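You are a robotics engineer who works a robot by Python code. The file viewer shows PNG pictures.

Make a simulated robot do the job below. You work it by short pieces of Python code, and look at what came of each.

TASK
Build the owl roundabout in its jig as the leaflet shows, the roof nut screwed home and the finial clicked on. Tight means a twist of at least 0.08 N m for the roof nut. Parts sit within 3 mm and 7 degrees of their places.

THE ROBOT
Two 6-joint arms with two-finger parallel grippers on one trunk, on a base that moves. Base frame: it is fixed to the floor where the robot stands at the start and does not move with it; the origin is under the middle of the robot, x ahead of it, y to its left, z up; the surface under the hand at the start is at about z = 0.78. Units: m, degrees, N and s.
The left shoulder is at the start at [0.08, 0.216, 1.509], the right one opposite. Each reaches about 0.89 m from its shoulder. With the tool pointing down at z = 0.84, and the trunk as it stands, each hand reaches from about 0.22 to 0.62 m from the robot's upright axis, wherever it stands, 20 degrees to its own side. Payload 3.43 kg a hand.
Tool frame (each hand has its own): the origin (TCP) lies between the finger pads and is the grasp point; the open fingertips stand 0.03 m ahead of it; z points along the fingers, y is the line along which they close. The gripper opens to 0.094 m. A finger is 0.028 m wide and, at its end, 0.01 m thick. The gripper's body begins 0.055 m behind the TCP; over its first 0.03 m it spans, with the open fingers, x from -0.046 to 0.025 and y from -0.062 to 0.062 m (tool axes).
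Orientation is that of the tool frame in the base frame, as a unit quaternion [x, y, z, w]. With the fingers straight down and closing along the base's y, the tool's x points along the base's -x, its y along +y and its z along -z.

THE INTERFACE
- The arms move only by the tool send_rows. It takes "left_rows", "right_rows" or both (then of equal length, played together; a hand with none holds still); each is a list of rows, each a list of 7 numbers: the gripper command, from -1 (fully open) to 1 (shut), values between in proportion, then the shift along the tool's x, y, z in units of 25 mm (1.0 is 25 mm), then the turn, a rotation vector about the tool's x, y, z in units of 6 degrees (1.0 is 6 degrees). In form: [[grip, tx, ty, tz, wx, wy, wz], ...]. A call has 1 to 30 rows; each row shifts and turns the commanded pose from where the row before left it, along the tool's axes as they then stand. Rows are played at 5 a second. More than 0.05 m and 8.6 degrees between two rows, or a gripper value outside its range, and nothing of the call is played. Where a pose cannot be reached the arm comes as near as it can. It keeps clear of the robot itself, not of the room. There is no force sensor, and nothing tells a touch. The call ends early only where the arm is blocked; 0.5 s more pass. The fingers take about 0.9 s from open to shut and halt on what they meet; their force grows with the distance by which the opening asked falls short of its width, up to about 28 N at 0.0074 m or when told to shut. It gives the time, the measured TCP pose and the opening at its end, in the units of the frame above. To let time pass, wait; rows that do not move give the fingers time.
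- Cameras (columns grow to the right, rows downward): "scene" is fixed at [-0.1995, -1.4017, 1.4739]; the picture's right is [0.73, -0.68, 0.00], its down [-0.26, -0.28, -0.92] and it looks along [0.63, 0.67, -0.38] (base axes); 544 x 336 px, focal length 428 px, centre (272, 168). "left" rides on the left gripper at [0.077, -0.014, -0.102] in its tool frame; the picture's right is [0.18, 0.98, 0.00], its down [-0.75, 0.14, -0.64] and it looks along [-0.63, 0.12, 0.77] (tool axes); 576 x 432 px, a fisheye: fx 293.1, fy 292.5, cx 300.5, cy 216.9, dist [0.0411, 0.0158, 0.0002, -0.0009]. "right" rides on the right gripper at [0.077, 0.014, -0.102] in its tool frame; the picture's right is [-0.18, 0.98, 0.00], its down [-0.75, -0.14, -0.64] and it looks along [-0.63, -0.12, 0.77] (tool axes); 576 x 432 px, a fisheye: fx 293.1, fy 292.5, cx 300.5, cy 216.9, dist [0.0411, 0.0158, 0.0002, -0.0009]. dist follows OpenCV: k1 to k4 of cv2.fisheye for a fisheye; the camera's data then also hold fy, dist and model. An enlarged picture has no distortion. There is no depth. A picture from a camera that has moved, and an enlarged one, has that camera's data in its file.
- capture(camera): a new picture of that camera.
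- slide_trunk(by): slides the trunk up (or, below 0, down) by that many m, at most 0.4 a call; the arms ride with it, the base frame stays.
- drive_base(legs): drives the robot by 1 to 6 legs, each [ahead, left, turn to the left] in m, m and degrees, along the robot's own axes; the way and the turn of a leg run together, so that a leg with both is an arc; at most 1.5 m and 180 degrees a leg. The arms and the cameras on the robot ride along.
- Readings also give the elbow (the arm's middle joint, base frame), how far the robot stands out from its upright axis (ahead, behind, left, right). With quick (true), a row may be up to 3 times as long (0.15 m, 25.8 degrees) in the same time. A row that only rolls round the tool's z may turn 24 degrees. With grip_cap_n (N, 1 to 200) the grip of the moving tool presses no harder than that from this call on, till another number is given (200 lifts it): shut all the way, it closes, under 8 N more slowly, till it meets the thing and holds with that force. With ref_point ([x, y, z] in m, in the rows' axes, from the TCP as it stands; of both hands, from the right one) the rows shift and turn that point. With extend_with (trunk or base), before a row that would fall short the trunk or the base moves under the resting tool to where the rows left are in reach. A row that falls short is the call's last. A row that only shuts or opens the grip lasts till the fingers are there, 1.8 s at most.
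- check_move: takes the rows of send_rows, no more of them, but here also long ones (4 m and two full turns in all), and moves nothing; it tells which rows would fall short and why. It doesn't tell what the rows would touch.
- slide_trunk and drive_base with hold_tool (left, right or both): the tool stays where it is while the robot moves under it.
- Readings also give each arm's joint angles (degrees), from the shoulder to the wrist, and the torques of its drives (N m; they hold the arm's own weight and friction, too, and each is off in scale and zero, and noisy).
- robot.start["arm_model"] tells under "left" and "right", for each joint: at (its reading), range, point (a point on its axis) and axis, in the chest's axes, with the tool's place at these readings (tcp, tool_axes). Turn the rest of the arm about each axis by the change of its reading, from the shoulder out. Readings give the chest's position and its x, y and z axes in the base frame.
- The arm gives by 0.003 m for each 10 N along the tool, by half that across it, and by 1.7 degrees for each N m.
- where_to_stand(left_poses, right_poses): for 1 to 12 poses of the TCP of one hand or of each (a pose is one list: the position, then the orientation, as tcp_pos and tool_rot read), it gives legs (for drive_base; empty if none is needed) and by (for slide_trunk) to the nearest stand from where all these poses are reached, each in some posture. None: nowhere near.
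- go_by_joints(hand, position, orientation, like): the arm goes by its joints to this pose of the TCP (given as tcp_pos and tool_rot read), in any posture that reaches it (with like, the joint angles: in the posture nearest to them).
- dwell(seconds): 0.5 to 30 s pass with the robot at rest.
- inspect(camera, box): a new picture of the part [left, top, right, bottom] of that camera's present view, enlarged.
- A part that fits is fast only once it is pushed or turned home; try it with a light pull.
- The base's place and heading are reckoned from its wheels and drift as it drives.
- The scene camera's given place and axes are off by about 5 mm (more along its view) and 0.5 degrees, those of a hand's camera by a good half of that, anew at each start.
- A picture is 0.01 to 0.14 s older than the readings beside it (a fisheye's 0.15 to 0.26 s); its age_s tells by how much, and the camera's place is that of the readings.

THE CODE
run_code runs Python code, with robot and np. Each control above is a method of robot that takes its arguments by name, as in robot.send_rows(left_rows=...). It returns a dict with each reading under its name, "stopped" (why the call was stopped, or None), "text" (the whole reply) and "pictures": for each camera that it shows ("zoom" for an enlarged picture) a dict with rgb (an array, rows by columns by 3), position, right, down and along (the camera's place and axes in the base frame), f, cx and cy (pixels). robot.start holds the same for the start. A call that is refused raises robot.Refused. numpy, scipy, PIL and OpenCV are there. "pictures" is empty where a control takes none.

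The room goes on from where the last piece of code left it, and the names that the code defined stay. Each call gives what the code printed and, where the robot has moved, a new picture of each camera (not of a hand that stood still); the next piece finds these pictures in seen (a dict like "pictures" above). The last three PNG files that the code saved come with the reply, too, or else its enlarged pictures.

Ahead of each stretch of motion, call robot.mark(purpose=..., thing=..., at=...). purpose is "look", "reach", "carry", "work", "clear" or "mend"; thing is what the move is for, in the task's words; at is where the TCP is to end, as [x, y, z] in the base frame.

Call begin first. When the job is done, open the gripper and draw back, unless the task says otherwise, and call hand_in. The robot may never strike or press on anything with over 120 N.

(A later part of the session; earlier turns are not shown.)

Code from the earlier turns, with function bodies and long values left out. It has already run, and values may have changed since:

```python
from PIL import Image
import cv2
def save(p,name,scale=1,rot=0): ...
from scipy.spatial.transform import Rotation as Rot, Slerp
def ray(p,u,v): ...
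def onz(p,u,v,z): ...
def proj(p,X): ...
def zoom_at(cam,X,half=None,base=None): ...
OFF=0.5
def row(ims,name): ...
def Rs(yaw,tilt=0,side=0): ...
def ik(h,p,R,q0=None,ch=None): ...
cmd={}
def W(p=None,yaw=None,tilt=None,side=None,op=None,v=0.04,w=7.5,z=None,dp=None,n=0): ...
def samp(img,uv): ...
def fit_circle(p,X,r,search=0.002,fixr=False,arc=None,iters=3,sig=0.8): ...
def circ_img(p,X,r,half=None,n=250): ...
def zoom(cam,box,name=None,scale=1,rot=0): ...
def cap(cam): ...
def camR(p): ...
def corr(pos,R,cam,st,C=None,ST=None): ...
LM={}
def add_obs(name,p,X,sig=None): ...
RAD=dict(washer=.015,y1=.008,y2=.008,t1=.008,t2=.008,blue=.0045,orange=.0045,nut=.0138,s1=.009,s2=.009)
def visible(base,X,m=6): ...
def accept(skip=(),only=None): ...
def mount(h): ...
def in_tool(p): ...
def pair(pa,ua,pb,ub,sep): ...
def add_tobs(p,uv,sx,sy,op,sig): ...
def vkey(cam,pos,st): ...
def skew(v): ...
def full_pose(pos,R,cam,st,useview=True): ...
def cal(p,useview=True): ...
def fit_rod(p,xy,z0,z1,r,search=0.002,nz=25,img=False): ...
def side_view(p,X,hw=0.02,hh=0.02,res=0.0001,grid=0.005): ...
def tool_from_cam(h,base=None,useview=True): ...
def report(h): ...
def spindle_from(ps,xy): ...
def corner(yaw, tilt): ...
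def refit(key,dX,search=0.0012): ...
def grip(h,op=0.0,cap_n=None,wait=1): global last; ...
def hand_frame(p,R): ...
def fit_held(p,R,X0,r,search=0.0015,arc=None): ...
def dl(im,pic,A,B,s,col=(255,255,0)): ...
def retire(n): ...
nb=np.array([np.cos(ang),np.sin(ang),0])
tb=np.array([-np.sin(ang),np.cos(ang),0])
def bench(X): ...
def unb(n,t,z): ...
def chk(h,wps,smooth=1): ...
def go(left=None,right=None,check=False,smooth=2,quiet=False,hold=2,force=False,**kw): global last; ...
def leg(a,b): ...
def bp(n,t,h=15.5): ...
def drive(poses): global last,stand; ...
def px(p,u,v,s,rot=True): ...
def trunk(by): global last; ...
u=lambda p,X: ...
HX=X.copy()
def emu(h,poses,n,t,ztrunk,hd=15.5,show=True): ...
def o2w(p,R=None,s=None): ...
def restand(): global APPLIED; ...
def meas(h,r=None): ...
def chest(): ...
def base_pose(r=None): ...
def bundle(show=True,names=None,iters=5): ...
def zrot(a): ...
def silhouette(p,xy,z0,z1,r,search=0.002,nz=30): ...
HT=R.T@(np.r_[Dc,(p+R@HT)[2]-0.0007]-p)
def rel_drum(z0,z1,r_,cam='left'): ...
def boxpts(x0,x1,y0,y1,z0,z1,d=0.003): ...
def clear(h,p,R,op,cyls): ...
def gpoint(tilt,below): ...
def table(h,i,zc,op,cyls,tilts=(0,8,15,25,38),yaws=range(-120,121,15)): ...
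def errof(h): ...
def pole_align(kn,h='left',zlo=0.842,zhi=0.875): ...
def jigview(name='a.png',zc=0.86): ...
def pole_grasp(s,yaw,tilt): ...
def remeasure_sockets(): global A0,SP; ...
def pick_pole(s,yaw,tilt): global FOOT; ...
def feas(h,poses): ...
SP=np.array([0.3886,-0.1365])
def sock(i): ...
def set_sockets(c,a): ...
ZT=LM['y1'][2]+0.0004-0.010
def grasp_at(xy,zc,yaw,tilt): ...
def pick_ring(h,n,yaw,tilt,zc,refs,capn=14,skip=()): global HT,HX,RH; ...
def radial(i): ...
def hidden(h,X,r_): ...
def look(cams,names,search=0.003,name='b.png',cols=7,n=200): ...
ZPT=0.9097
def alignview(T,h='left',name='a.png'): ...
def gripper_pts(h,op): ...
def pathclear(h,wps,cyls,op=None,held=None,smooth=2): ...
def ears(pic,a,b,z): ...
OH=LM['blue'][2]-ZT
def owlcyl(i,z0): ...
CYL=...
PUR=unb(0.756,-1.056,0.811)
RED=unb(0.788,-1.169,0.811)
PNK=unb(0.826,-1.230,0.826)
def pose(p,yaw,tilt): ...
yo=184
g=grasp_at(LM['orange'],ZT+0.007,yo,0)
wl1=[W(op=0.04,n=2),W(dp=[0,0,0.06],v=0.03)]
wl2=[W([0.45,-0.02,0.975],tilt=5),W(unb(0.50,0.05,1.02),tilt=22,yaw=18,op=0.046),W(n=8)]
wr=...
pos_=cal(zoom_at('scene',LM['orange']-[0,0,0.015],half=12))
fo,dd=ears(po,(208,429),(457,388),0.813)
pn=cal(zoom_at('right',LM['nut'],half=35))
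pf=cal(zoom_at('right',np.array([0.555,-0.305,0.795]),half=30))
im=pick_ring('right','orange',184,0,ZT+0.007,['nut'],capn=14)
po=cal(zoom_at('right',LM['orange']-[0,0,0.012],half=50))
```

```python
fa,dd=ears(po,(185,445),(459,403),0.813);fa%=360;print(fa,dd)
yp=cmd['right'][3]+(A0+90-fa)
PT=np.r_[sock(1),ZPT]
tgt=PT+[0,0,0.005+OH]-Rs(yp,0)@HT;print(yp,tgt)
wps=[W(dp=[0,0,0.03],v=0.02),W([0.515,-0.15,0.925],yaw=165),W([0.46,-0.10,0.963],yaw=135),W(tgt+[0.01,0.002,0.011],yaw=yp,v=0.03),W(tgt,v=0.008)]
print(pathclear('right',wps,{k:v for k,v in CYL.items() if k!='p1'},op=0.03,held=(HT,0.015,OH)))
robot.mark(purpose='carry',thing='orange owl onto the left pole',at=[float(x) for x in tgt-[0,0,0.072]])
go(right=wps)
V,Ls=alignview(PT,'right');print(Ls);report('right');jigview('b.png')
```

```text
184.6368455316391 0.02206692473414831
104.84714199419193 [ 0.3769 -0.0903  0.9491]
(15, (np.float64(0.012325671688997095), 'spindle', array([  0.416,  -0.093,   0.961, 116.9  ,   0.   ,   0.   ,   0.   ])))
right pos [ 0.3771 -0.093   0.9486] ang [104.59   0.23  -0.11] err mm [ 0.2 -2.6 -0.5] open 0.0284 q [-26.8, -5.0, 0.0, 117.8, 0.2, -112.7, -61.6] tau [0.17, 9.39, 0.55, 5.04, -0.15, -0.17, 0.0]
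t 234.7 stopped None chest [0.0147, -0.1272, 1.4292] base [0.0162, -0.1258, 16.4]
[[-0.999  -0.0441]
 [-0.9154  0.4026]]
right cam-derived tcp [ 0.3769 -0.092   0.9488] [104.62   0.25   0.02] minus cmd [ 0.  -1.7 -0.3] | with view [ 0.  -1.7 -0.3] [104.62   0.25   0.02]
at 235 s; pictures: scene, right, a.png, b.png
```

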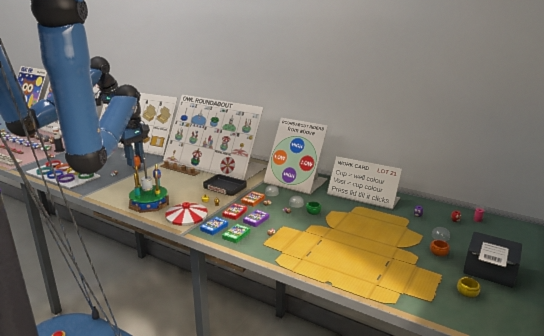

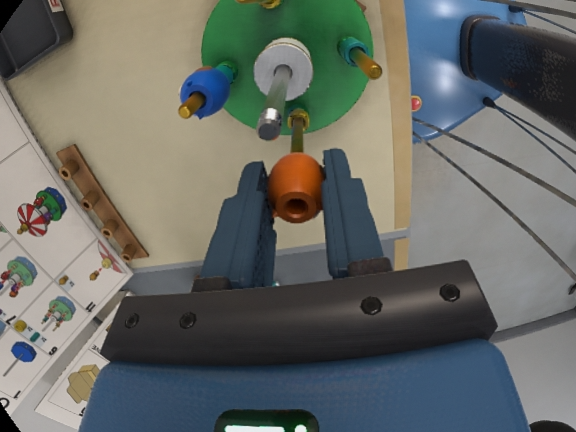

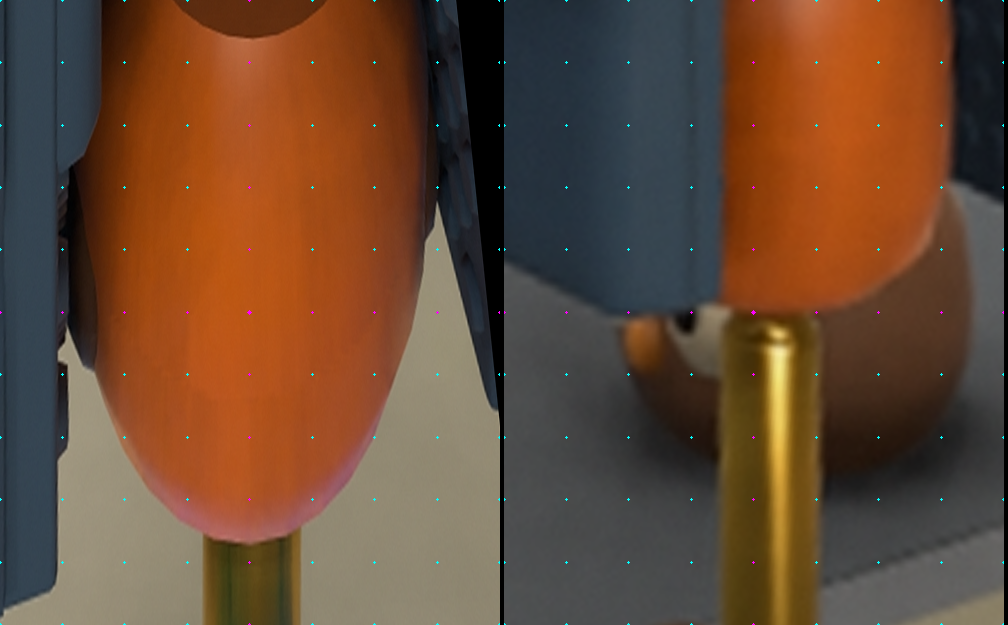

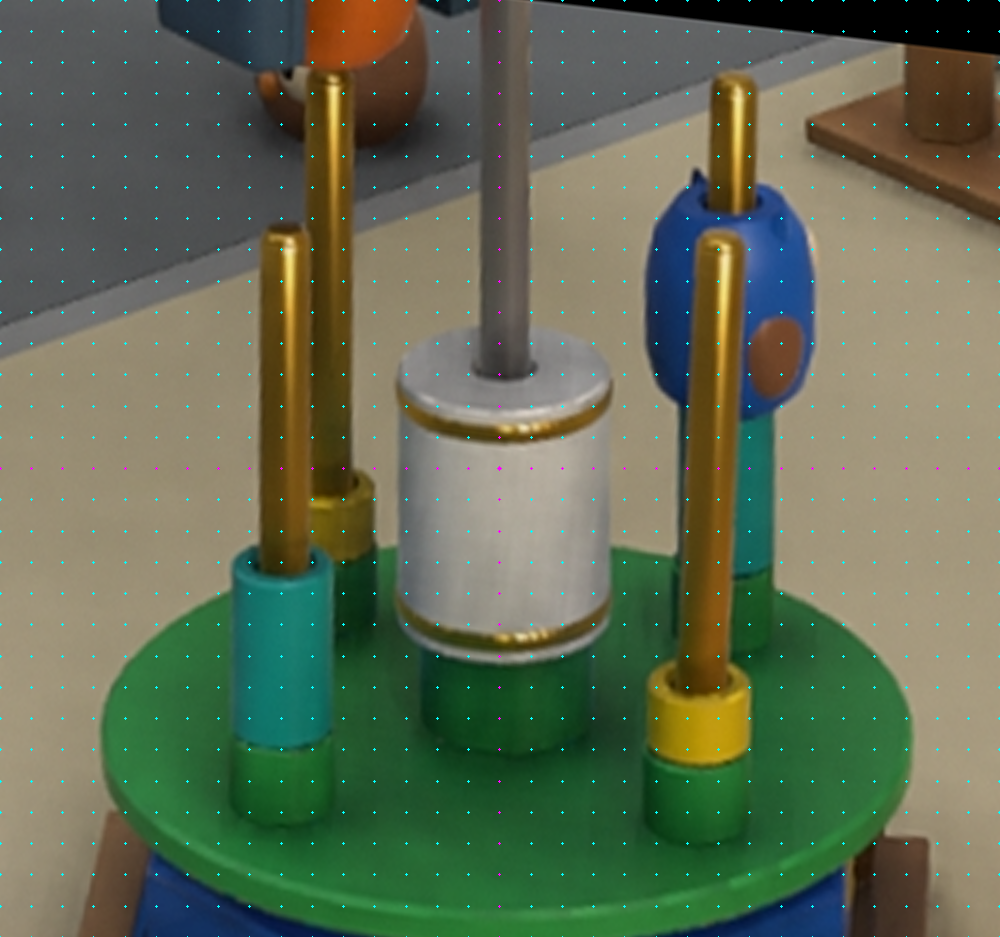

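```python
base=cal(cap('right'))
p,R=tool_from_cam('right',base)
ims=[]
for nm,X,r_,arc in [('yellow left',np.r_[sock(1),0.8414],0.008,None),('drum',np.r_[SP,0.876],0.017,None),('teal near',np.r_[sock(2),0.8574],0.008,None),('near top',np.r_[sock(2),ZPT],0.003,None)]:
    pic=cal(zoom_at('right',X,half=24 if r_<0.01 else 40))
    Y,rr,e=fit_circle(pic,X,r_,0.003,fixr=True);Y,rr,e=fit_circle(pic,Y,r_,0.0006)
    print(nm,((Y-X)*1000).round(2),round(rr*1000,2),round(e,2));ims.append(circ_img(pic,Y,rr))
row(ims,'a.png')
print('owl',((p+R@HT)[:2]-sock(1))*1000,(p+R@HT)[2]-OH)
```

```text
yellow left [-0.36 -2.25  0.  ] 7.8 0.05
drum [-0.26  1.49  0.  ] 17.02 0.03
teal near [ 2.22 -1.54  0.  ] 7.94 0.1
near top [-0.98  1.11  0.  ] 3.2 0.08
owl [ 0.0077 -1.6922] 0.9144082772070452
at 235 s; pictures: a.png
```

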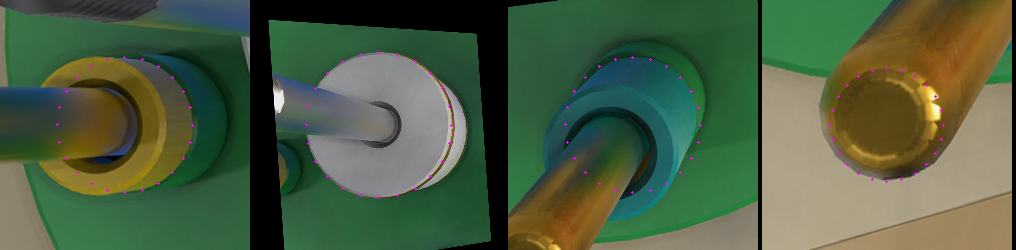

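```python
go(right=[W(dp=[0,0.0012,-0.001],n=2),W(dp=[0,0,-0.008],v=0.004),W(dp=[0,0,-0.012],v=0.006)])
report('right');jigview('b.png')
```

```text
right pos [ 0.3778 -0.0909  0.9286] ang [104.75   0.23  -0.11] err mm [ 0.9 -1.7  0.5] open 0.0284 q [-27.0, -5.7, 0.0, 114.8, 0.2, -108.9, -61.4] tau [0.21, 8.72, -0.25, 5.61, -0.19, -0.25, 0.01]
t 236.6 stopped None chest [0.0148, -0.1273, 1.4292] base [0.0162, -0.1258, 16.4]
right cam-derived tcp [ 0.3759 -0.0921  0.9282] [104.77   0.15   0.05] minus cmd [-0.9 -3.   0.1] | with view [-0.9 -3.   0.1] [104.77   0.15   0.05]
at 237 s; pictures: scene, right, b.png
```

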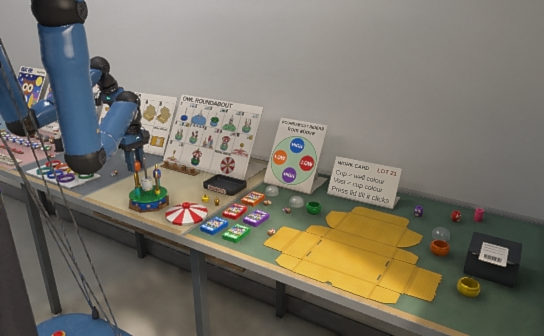

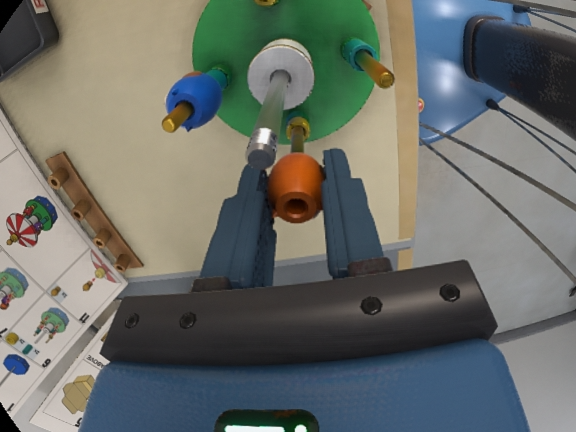

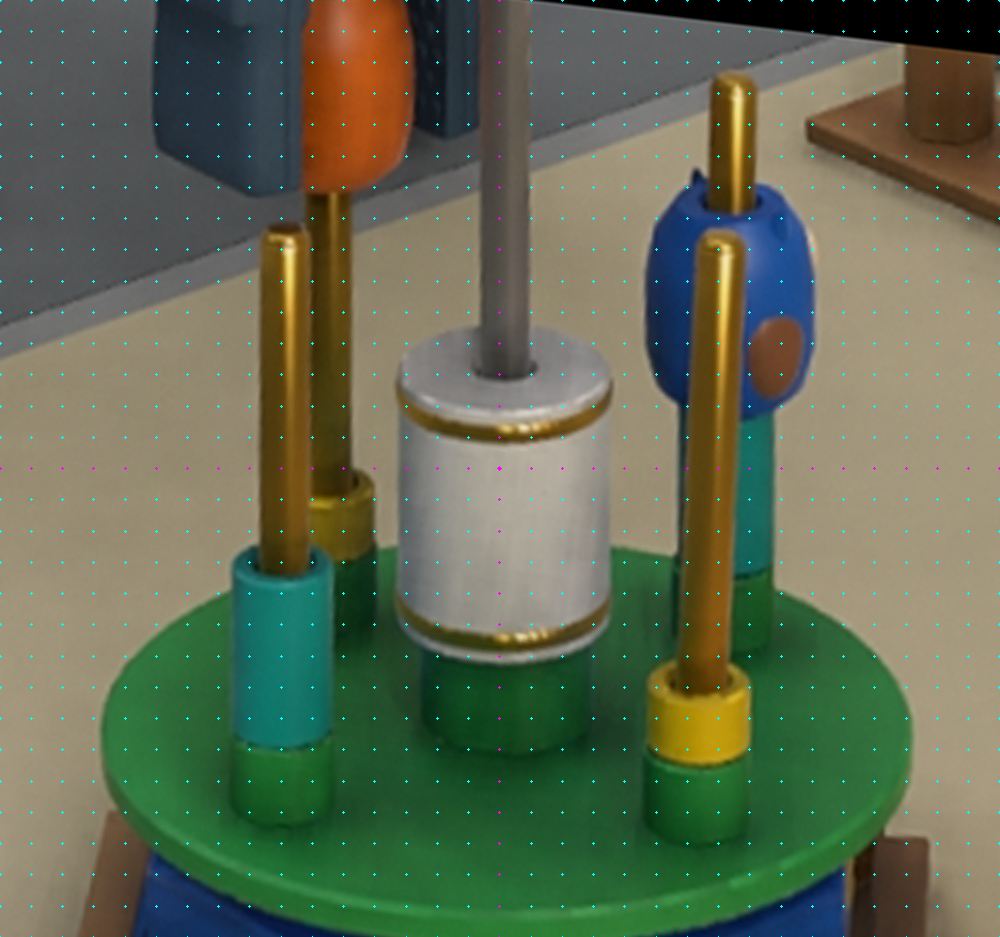

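```python
go(right=[W(dp=[0.0003,0.0003,-0.043],v=0.015),W(dp=[0,0,-0.0075],v=0.005)])
report('right');jigview('b.png')
po=cal(zoom_at('right',tool_from_cam('right')[0]-[0,0,0.016],half=50));save(po,'a.png')
```

```text
right pos [ 0.3769 -0.0923  0.8772] ang [104.75   0.23  -0.11] err mm [-0.3 -3.4 -0.4] open 0.0284 q [-27.1, -6.8, 0.0, 106.7, 0.2, -99.8, -61.4] tau [0.07, 7.86, -0.51, 6.13, -0.14, -0.17, -0.05]
t 238.3 stopped None chest [0.0149, -0.1273, 1.4292] base [0.0162, -0.1258, 16.4]
right cam-derived tcp [ 0.3758 -0.0917  0.8771] [104.71   0.1    0.07] minus cmd [-1.3 -2.9 -0.5] | with view [-1.3 -2.9 -0.5] [104.71   0.1    0.07]
at 238 s; pictures: scene, right, b.png, a.png
```

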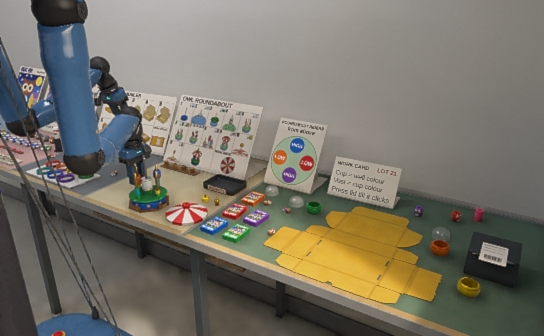

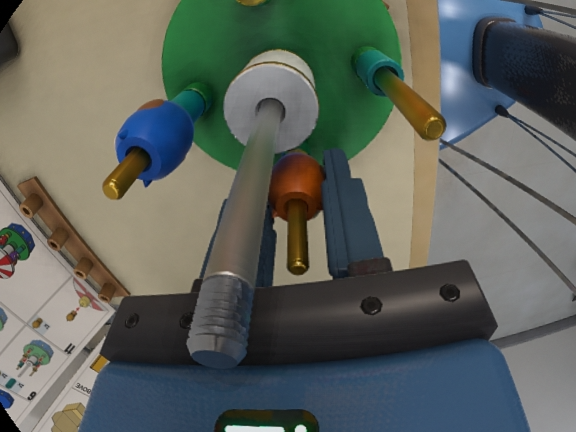

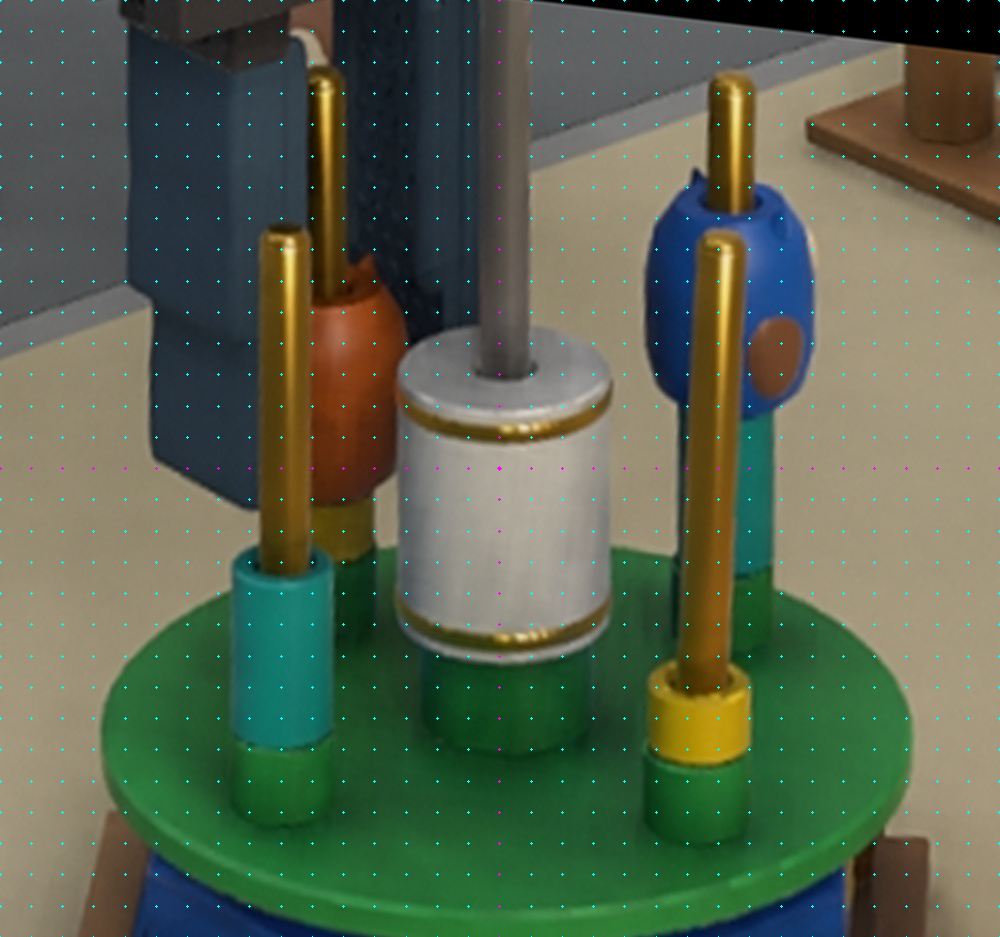

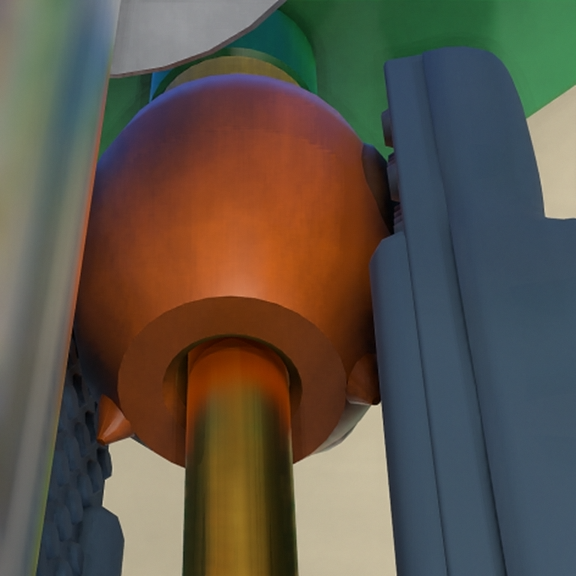

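```python
ims=[];FAR={}
for nm,X in (('purple',PUR),('red',RED),('pink',PNK)):
    pic=cal(zoom_at('scene',np.r_[X[:2],0.80],half=20));FAR[nm]=pic
    ims.append(side_view(pic,np.r_[X[:2],0.80],0.02,0.032,0.0001))
row(ims,'a.png')
wide=cal(zoom('scene',[310,140,544,300]));FAR['wide']=wide
def benchplan(p,n0,n1,t0,t1,z=ZT,res=0.0008):
    ns=n1-(np.arange(int((n1-n0)/res))+.5)*res;ts=t1-(np.arange(int((t1-t0)/res))+.5)*res
    P=ns[:,None,None]*nb+ts[None,:,None]*tb+np.array([0,0,z])
    uv=proj(p,P.reshape(-1,3)).reshape(len(ns),len(ts),2).astype(np.float32)
    im=cv2.remap(p['rgb'],uv[...,0]-OFF,uv[...,1]-OFF,cv2.INTER_CUBIC).copy()
    for a in np.arange(np.ceil(n0*10)/10,n1,0.1):
        for b in np.arange(np.ceil(t0*10)/10,t1,0.1):
            c=(int((t1-b)/res),int((n1-a)/res));cv2.circle(im,c,2,(255,0,255),-1);cv2.putText(im,'%.1f,%.1f'%(a,b),(c[0]+3,c[1]-3),0,0.35,(255,255,255),1)
    return im
save(benchplan(wide,0.2,1.0,-1.5,-0.65),'b.png');save(wide,'c.png',2)
```

```text
at 238 s; pictures: a.png, b.png, c.png
```

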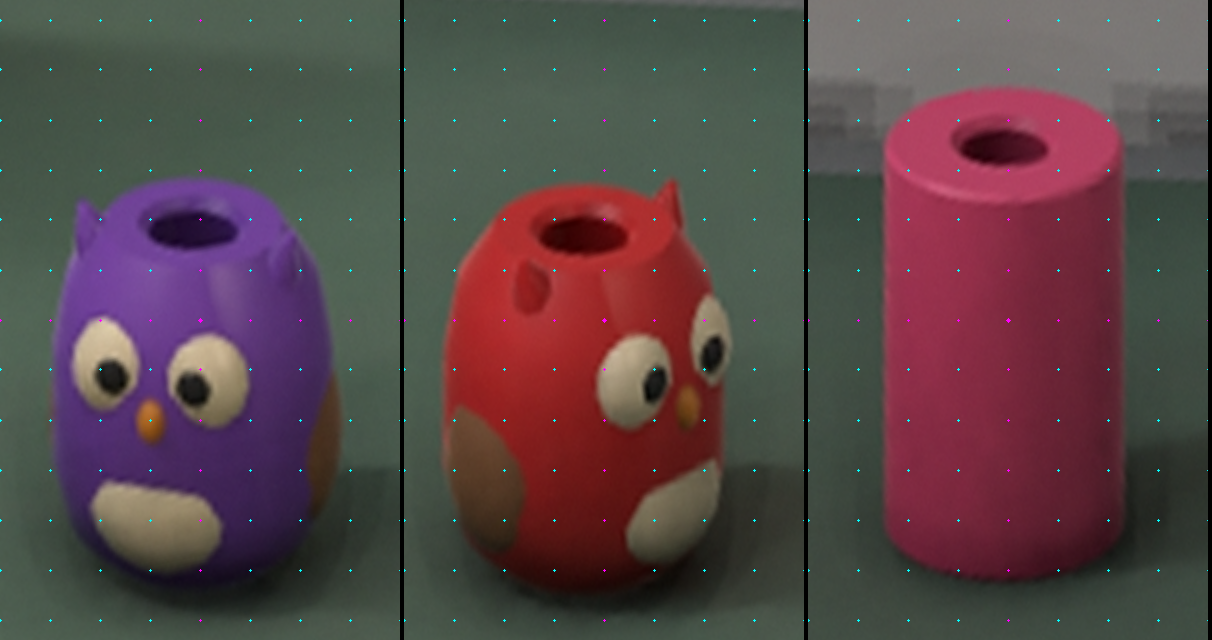

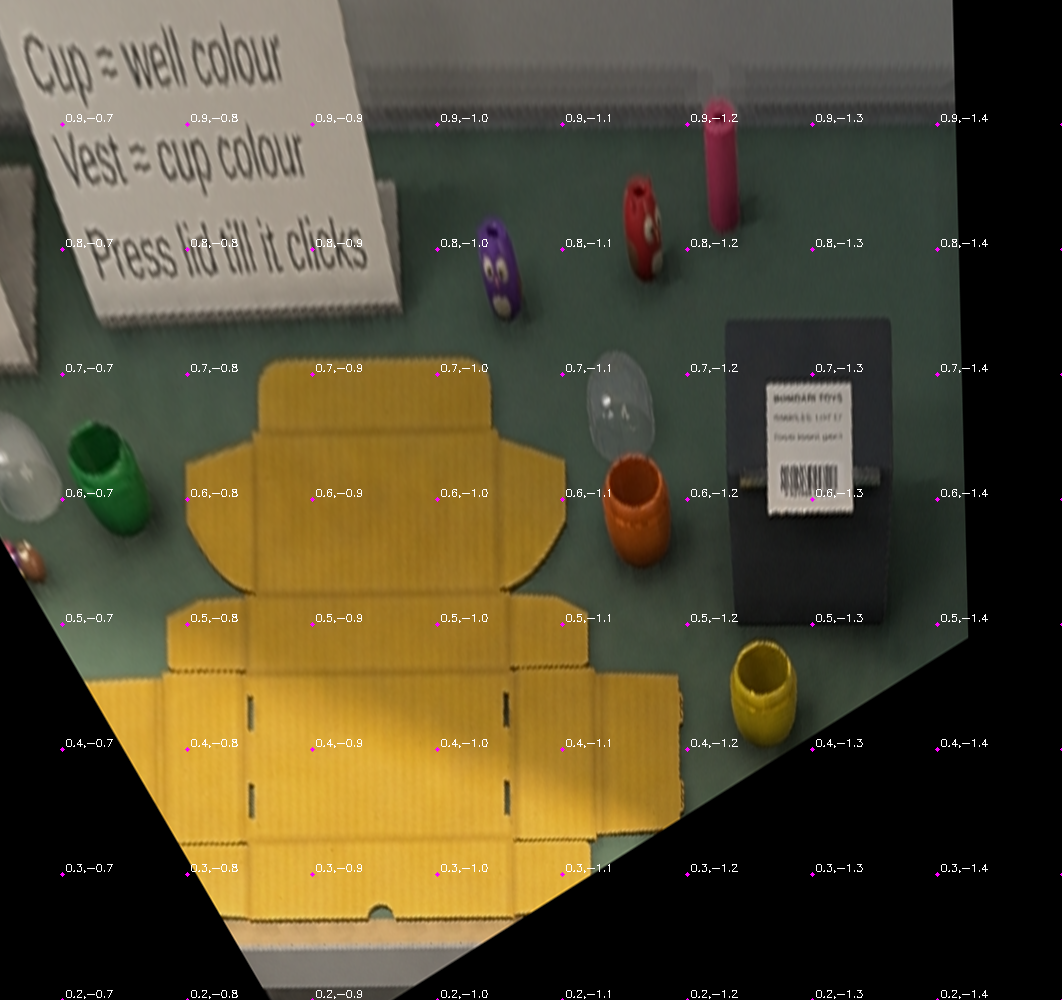

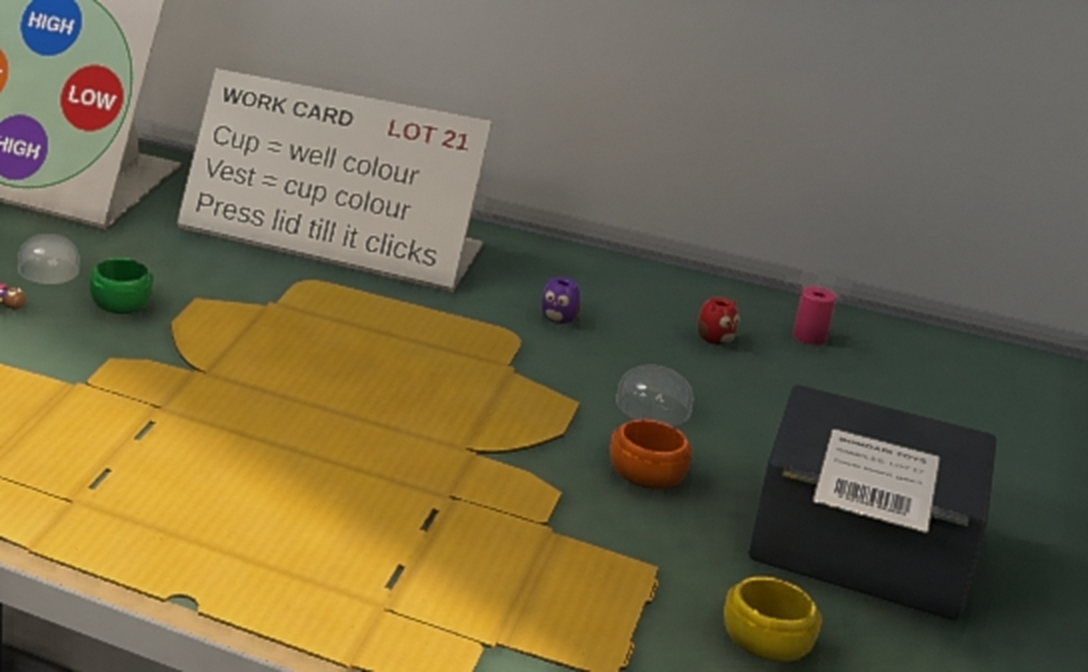

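```python
def synth(h,p,R,like):
    t,Rm=mount(h);q={k:like[k] for k in ('f','fy','cx','cy','dist','model')}
    Rc=R@Rm;q.update(position=p+R@t,right=Rc[:,0],down=Rc[:,1],along=Rc[:,2]);return q
b0=cap('right');q=synth('right',np.array([0.537,-0.1836,0.814]),Rs(184.1),b0)
for uv in ((525,335),(550,392),(497,318),(540,300),(575,300)):
    o,d=ray(q,*uv);print(uv,'dir bench',np.round([d@nb,d@tb,d[2]],2),'floor',bench(o-d*o[2]/d[2]).round(2) if d[2]<0 else None,'at wall',bench(o+d*(-1.42-o@tb)/(d@tb)).round(2))
q=synth('left',np.array([0.3459,-0.1491,0.9553]),Rs(-164.5),cap('left'))
for uv in ((520,195),(440,275)): print('skirting',bench(onz(q,*uv,0)).round(2))
# refine far parts from the side views (hole centres)
for nm,X,(u,v) in (('purple',PUR,(188,220)),('red',RED,(580-404,224)),('pink',PNK,(1001-808,141))):
    pic=FAR[nm];X0=np.r_[X[:2],0.80];vv=X0[:2]-pic['position'][:2];vv/=np.linalg.norm(vv);l=np.array([-vv[1],vv[0],0])
    P=X0+l*(0.02-u*1e-4)+[0,0,0.032-v*1e-4];zt=ZT+(0.032 if nm!='pink' else 0.038)
    Y=onz(pic,*proj(pic,P)[0],zt);print(nm,Y,bench(Y));LM[nm]=Y.copy();RAD[nm]=0.0045
LM['purple'][2]=LM['red'][2]=0.8113;LM['pink'][2]=ZT+0.0373
```

```text
(525, 335) dir bench [-0.89 -0.35 -0.29] floor [-2.26 -1.44  0.  ] at wall [-2.2  -1.42  0.02]
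(550, 392) dir bench [-0.93 -0.36 -0.11] floor [-6.91 -3.27  0.  ] at wall [-2.19 -1.42  0.58]
(497, 318) dir bench [-0.88 -0.29 -0.37] floor [-1.64 -1.05 -0.  ] at wall [-2.77 -1.42 -0.47]
(540, 300) dir bench [-0.84 -0.42 -0.36] floor [-1.6  -1.42  0.  ] at wall [-1.6  -1.42 -0.  ]
(575, 300) dir bench [-0.81 -0.5  -0.31] floor [-1.88 -1.86  0.  ] at wall [-1.18 -1.42  0.27]
skirting [-0.14 -1.49  0.  ]
skirting [-0.81 -1.33  0.  ]
purple [ 1.0067 -0.8162  0.8119] [ 0.752  -1.0555  0.8119]
red [ 1.0665 -0.9154  0.8119] [ 0.7831 -1.1671  0.8119]
pink [ 1.1245 -0.9638  0.8179] [ 0.826  -1.2293  0.8179]
at 238 s; pictures: none, as the robot has not moved
```

```python
def chest_at(n,t,z,hd=15.5): return (np.r_[unb(n,t,0)[:2],z],Rot.from_euler('z',hd,degrees=True).as_matrix())
Q0={'left':[-10,40,0,60,0,-90,0],'right':[10,40,0,60,0,-90,0]}
for (n_,t_,z_) in ((0.08,-0.98,1.27),(0.10,-1.0,1.29),(0.10,-1.0,1.25),(0.12,-1.0,1.30)):
    ch=chest_at(n_,t_,z_);print(n_,t_,z_)
    for h,nm,y,tl in (('left','purple',8.6,18),('left','purple',8.6,22),('right','red',68.8,18),('right','red',60,20),('right','pink',15,20),('right','pink',15,30)):
        g=grasp_at(LM[nm],ZT+0.007,y,tl);q=ik(h,g,Rs(y,tl),Q0[h],ch);print('  ',h,nm,y,tl,q[0],q[1],bench(q[2]).round(2))
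CYL['orange']=owlcyl(1,0.841)
for tl in (15,18,22,26):
    a=grasp_at(sock(2),0.857+0.007,15.5,tl);b=grasp_at(sock(3),0.841+0.007,105.5,tl);c=grasp_at(sock(3),0.841+0.007,97,tl)
    print(tl,clear('left',a,Rs(15.5,tl),0.04,{k:v for k,v in CYL.items() if k!='p2'}),[clear('right',x,Rs(y,tl),0.04,{**{k:v for k,v in CYL.items() if k!='p3'},'purple':owlcyl(2,0.857)}) for x,y in ((b,105.5),(c,97))])
for (n_,t_,z_) in ((-0.04,-0.25,1.43),(-0.08,-0.30,1.43),(-0.10,-0.22,1.45),(-0.12,-0.20,1.43)):
    print(n_,t_,z_)
    for h,i,y,z in (('left',2,15.5,0.857),('right',3,105.5,0.841)):
        ps=[(grasp_at(sock(i),zz+0.007,y,20),y,20) for zz in (0.925,z)]
        print('  ',h,[ik(h,p,Rs(y,tl),Q0[h],chest_at(n_,t_,z_))[0] for p,y,tl in ps],emu(h,ps,n_,t_,z_,show=False)[:90])
```

```text
0.08 -0.98 1.27
   left purple 8.6 18 [-28.3  44.3   0.   48.1  -6.7 -75.6  22.1] 0.0 [ 0.41 -0.9   1.04]
   left purple 8.6 22 [-28.8  41.    0.   53.3  -8.3 -73.9  22.7] 0.0 [ 0.39 -0.89  1.02]
   right red 68.8 18 [  2.4  40.8   0.   54.5  14.8 -85.1 -55.6] 0.0 [ 0.42 -1.21  1.02]
   right red 60 20 [  2.3  38.    0.   59.2  14.5 -83.4 -46.7] 0.0 [ 0.41 -1.21  1.01]
   right pink 15 20 [  3.2  43.2   0.   49.6   1.  -72.9  -2.8] 0.0 [ 0.43 -1.21  1.03]
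   right pink 15 30 [  3.4  35.4   0.   61.    1.6 -66.5  -3.1] 0.0 [ 0.4  -1.21  1.  ]
0.1 -1.0 1.29
   left purple 8.6 18 [-27.5  37.9   0.   56.2  -6.4 -77.2  21. ] 0.0 [ 0.4  -0.9   1.03]
   left purple 8.6 22 [-28.   35.    0.   60.4  -8.  -74.9  21.7] 0.0 [ 0.39 -0.9   1.01]
   right red 68.8 18 [  0.4  36.3   0.   59.   14.5 -84.6 -53.8] 0.0 [ 0.42 -1.22  1.02]
   right red 60 20 [  0.3  33.7   0.   63.2  14.1 -82.6 -44.8] 0.0 [ 0.41 -1.22  1.01]
   right pink 15 20 [  1.3  38.4   0.   54.8   0.3 -73.2  -0.8] 0.0 [ 0.43 -1.22  1.03]
   right pink 15 30 [  1.4  31.2   0.   64.7   0.5 -65.9  -0.9] 0.0 [ 0.4  -1.22  1.  ]
0.1 -1.0 1.25
   left purple 8.6 18 [-27.5  38.    0.   63.1  -6.3 -84.3  20.3] 0.0 [ 0.4  -0.9   0.99]
   left purple 8.6 22 [-28.   35.4   0.   67.   -7.8 -81.8  20.8] 0.0 [ 0.39 -0.9   0.98]
   right red 68.8 18 [  0.4  36.6   0.   65.6  14.4 -91.3 -52. ] 0.0 [ 0.42 -1.22  0.98]
   right red 60 20 [  0.3  34.2   0.   69.6  13.9 -89.3 -43.2] 0.0 [ 0.41 -1.22  0.97]
   right pink 15 20 [  1.3  38.5   0.   61.9   0.3 -80.4  -0.8] 0.0 [ 0.43 -1.22  0.99]
   right pink 15 30 [  1.4  31.6   0.   71.2   0.4 -72.8  -0.9] 0.0 [ 0.4  -1.22  0.96]
0.12 -1.0 1.3
   left purple 8.6 18 [-28.4  34.1   0.   61.   -6.6 -78.4  21.9] 0.0 [ 0.41 -0.9   1.02]
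   left purple 8.6 22 [-29.   31.5   0.   64.7  -8.3 -75.8  22.6] 0.0 [ 0.39 -0.89  1.01]
   right red 68.8 18 [  0.5  32.2   0.   64.4  14.5 -85.8 -53.5] 0.0 [ 0.42 -1.22  1.01]
   right red 60 20 [  0.3  29.7   0.   68.1  14.  -83.6 -44.6] 0.0 [ 0.41 -1.22  1.  ]
   right pink 15 20 [  1.4  34.1   0.   60.6   0.3 -74.8  -0.9] 0.0 [ 0.43 -1.22  1.02]
   right pink 15 30 [  1.4  27.4   0.   69.3   0.5 -66.6  -1. ] 0.0 [ 0.4  -1.22  1.  ]
15 (np.float64(0.014710510348605942), 'orange') [(np.float64(0.015174772310932805), 'blue'), (np.float64(0.01138104027892441), 'drum')]
18 (np.float64(0.013989216903536366), 'orange') [(np.float64(0.014178078936939868), 'blue'), (np.float64(0.010633475469796975), 'drum')]
22 (np.float64(0.013157135273394148), 'orange') [(np.float64(0.01316066255237896), 'blue'), (np.float64(0.009769654962004864), 'drum')]
26 (np.float64(0.012483968873416528), 'orange') [(np.float64(0.01247841372240827), 'blue'), (np.float64(0.009069619668752728), 'drum')]
-0.04 -0.25 1.43
   left [array([-48. , -11.7,   0. , 124.3, -14.9, -98.6,  44. ]), array([-48. , -13.6,   0. , 113.6, -14.8, -86.4,  47.2])] every row is in reach
   right [array([ -20.4,   -3.8,    0. ,  116.7,   19.4, -104.8,  -63.2]), array([-20.4,  -5.8,   0. , 103.5,  18.7, -90.4, -68.2])] every row is in reach
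-0.08 -0.3 1.43
   left [array([-34.3, -12.2,   0. , 124.7, -11.2, -95.7,  31.6]), array([-34.3, -14.1,   0. , 113.9, -11.2, -83.3,  34. ])] every row is in reach
   right [array([ -25.5,    4.8,    0. ,  106.9,   18.4, -102.2,  -59.1]), array([-25.5,   3.1,   0. ,  93.8,  18. , -88.1, -63.7])] every row is in reach
-0.1 -0.22 1.45
   left [array([-43.8,  -2.5,   0. , 111.7, -13.7, -94.3,  41. ]), array([-43.8,  -3.7,   0. , 100.6, -13.8, -82.4,  43.9])] left hand would fall short: row 1, 2 (row 1: the arm would meet the other arm; short by 0.
   right [array([ -12.8,    3. ,    0. ,  105.5,   20. , -103. ,  -71.7]), array([-12.8,   2. ,   0. ,  91.5,  19.5, -88.9, -76.8])] every row is in reach
-0.12 -0.2 1.43
   left [array([-43.9,   2.6,   0. , 109.6, -13.8, -97.3,  40.3]), array([-43.9,   0.8,   0. ,  99.3, -13.8, -85.5,  43.2])] left hand would fall short: row 1, 2 (row 1: the arm would meet the other arm; short by 0.
   right [array([  -9.2,    6.1,    0. ,  105.3,   20.7, -107. ,  -73.9]), array([ -9.2,   4.4,   0. ,  92.2,  19.8, -93.1, -79.1])] every row is in reach
at 238 s; pictures: scene
```

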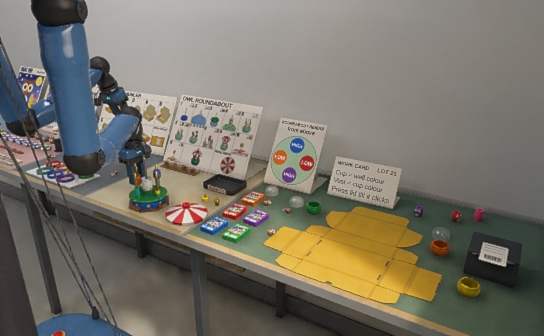

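```python
pr_=cal(zoom('right',[400,0,576,300]));ps_=cal(zoom('scene',[0,0,200,336]))
print(pr_['rgb'].shape,ps_['rgb'].shape)
row([np.array(Image.fromarray(pr_['rgb']).resize((pr_['rgb'].shape[1]*2,pr_['rgb'].shape[0]*2),Image.LANCZOS)),np.array(Image.fromarray(ps_['rgb']).resize((ps_['rgb'].shape[1]*2,ps_['rgb'].shape[0]*2),Image.LANCZOS))],'a.png')
```

```text
(576, 576, 3) (336, 544, 3)
at 238 s; pictures: none, as the robot has not moved
```

View a.png

```text
The path a.png is not an absolute path, it should start with `/`. Maybe you meant /a.png?
```

```python
save(pr_,'a.png',1.5);save(ps_,'b.png',2)
```

```text
at 238 s; pictures: a.png, b.png
```

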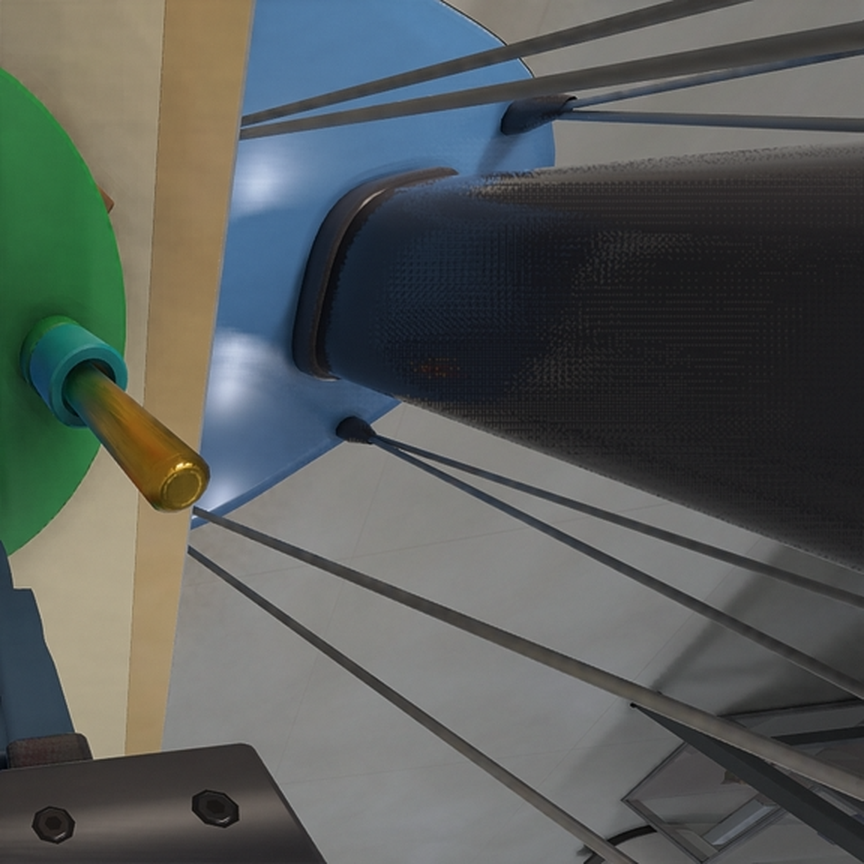

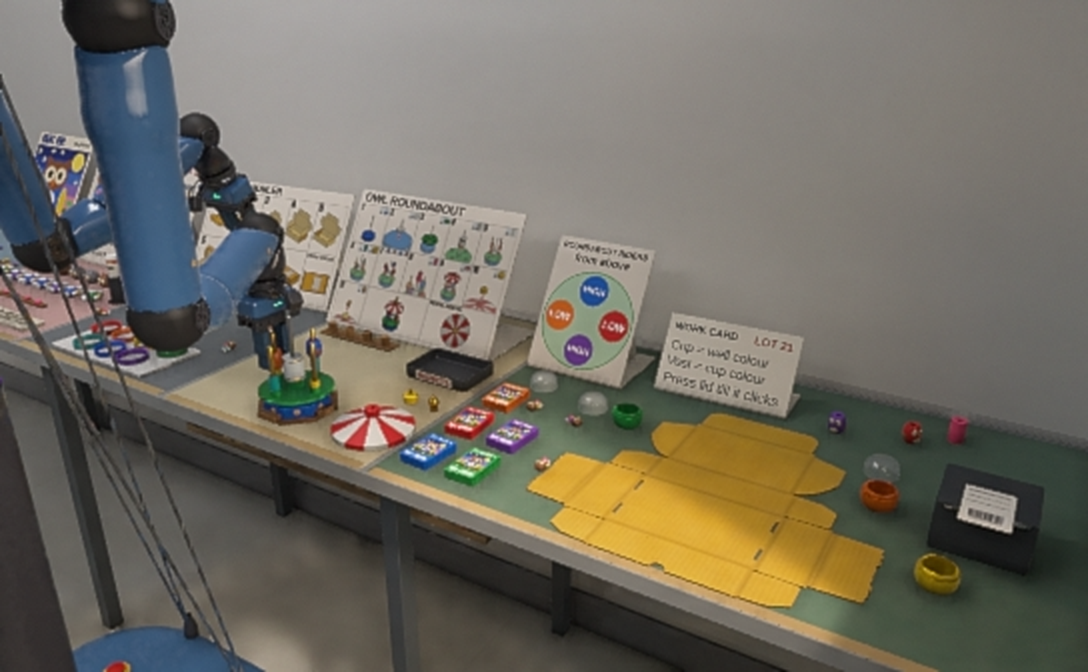

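```python
wr1=[W(dp=[0,0,0.08],v=0.03)]
wr2=[W([0.46,-0.09,0.968],yaw=100,tilt=3),W(unb(0.56,-0.32,1.02),yaw=68.8,tilt=18,op=0.046)]
print(pathclear('right',wr1+wr2,{k:v for k,v in CYL.items() if k not in('p1','orange')},op=0.046))
chk('right',wr1+wr2)
robot.mark(purpose='clear',thing='orange owl',at=[float(x) for x in unb(0.56,-0.32,1.02)])
grip('right',0.04,wait=0)
go(right=wr1+wr2)
jigview('b.png')
```

```text
(11, (np.float64(0.017042360549996194), 'blue', array([  0.377,  -0.089,   0.885, 104.847,   0.   ,   0.   ,   0.   ])))
10 every row is in reach
right opening 0.0403 t 239.5 None
right pos [ 0.6264 -0.1604  1.0168] ang [68.72 17.85  0.2 ] err mm [ 1.3 -1.7 -3.2] open 0.0465 q [5.3, 20.7, 0.0, 95.9, 15.8, -106.3, -51.9] tau [-0.94, 20.08, 0.39, 5.76, 0.17, 0.01, -0.06]
t 242.7 stopped None chest [0.0151, -0.1274, 1.4292] base [0.0162, -0.1258, 16.4]
at 243 s; pictures: scene, right, b.png
```

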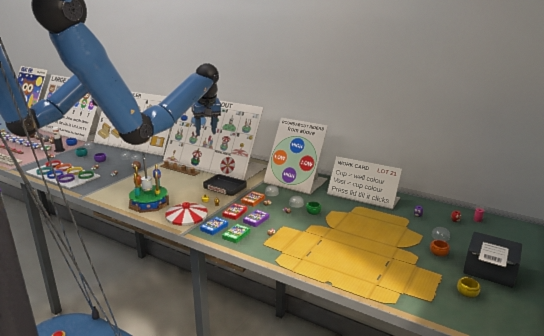

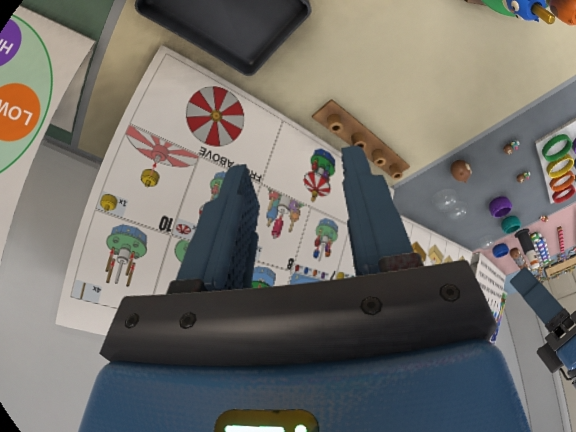

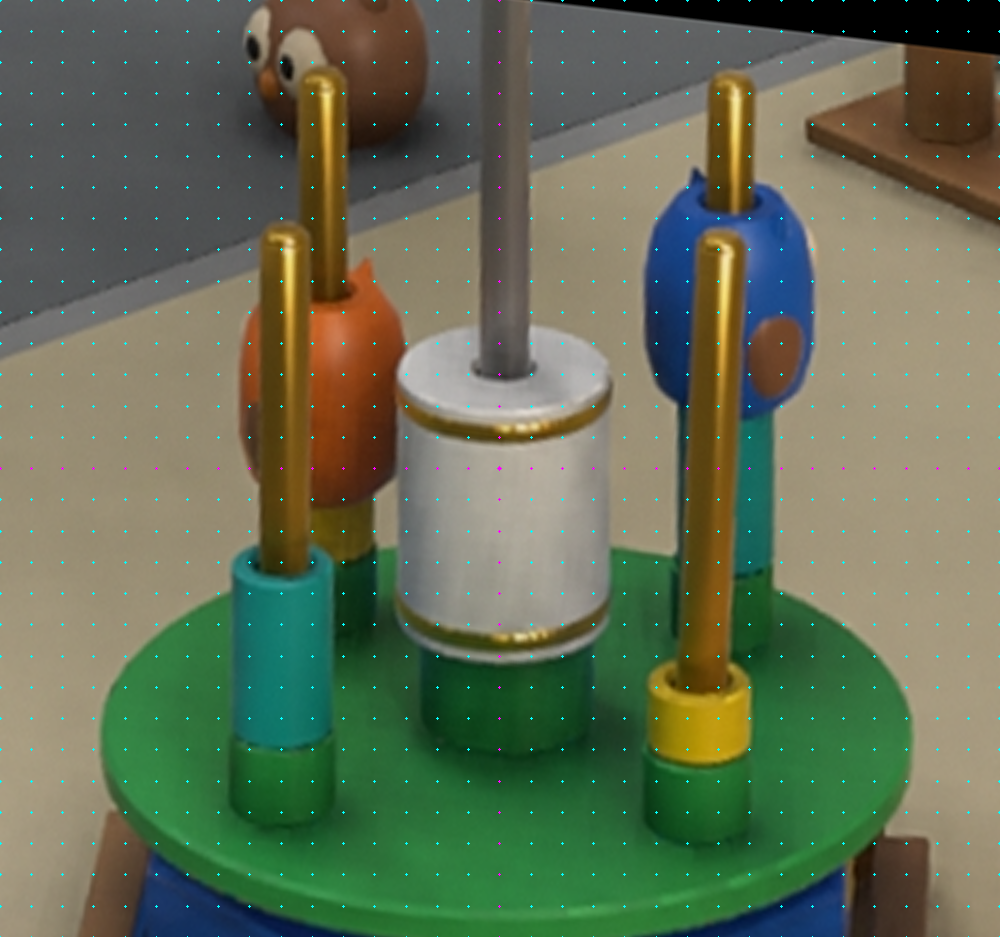

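```python
def leaf_rect(p,t0,t1,s0,s1,res=0.0002):
    Bn=np.array([0.6917,0.7799]);Tn=np.array([0.8244,1.043]);u=(Tn-Bn)/np.linalg.norm(Tn-Bn)
    ss=s1-(np.arange(int((s1-s0)/res))+.5)*res;ts=t1-(np.arange(int((t1-t0)/res))+.5)*res
    P=(Bn[0]+ss*u[0])[:,None,None]*nb+ts[None,:,None]*tb+(Bn[1]+ss*u[1])[:,None,None]*np.array([0,0,1.])
    uv=proj(p,P.reshape(-1,3)).reshape(len(ss),len(ts),2).astype(np.float32)
    return cv2.remap(p['rgb'],uv[...,0]-OFF,uv[...,1]-OFF,cv2.INTER_CUBIC)
zoom('scene',[168,125,266,185],'a.png',2)
zoom('right',[110,70,260,220],'b.png',1.5,180)
zoom('right',[250,130,370,250],'c.png',1.5,200)
```

```text
at 243 s; pictures: a.png, b.png, c.png
```

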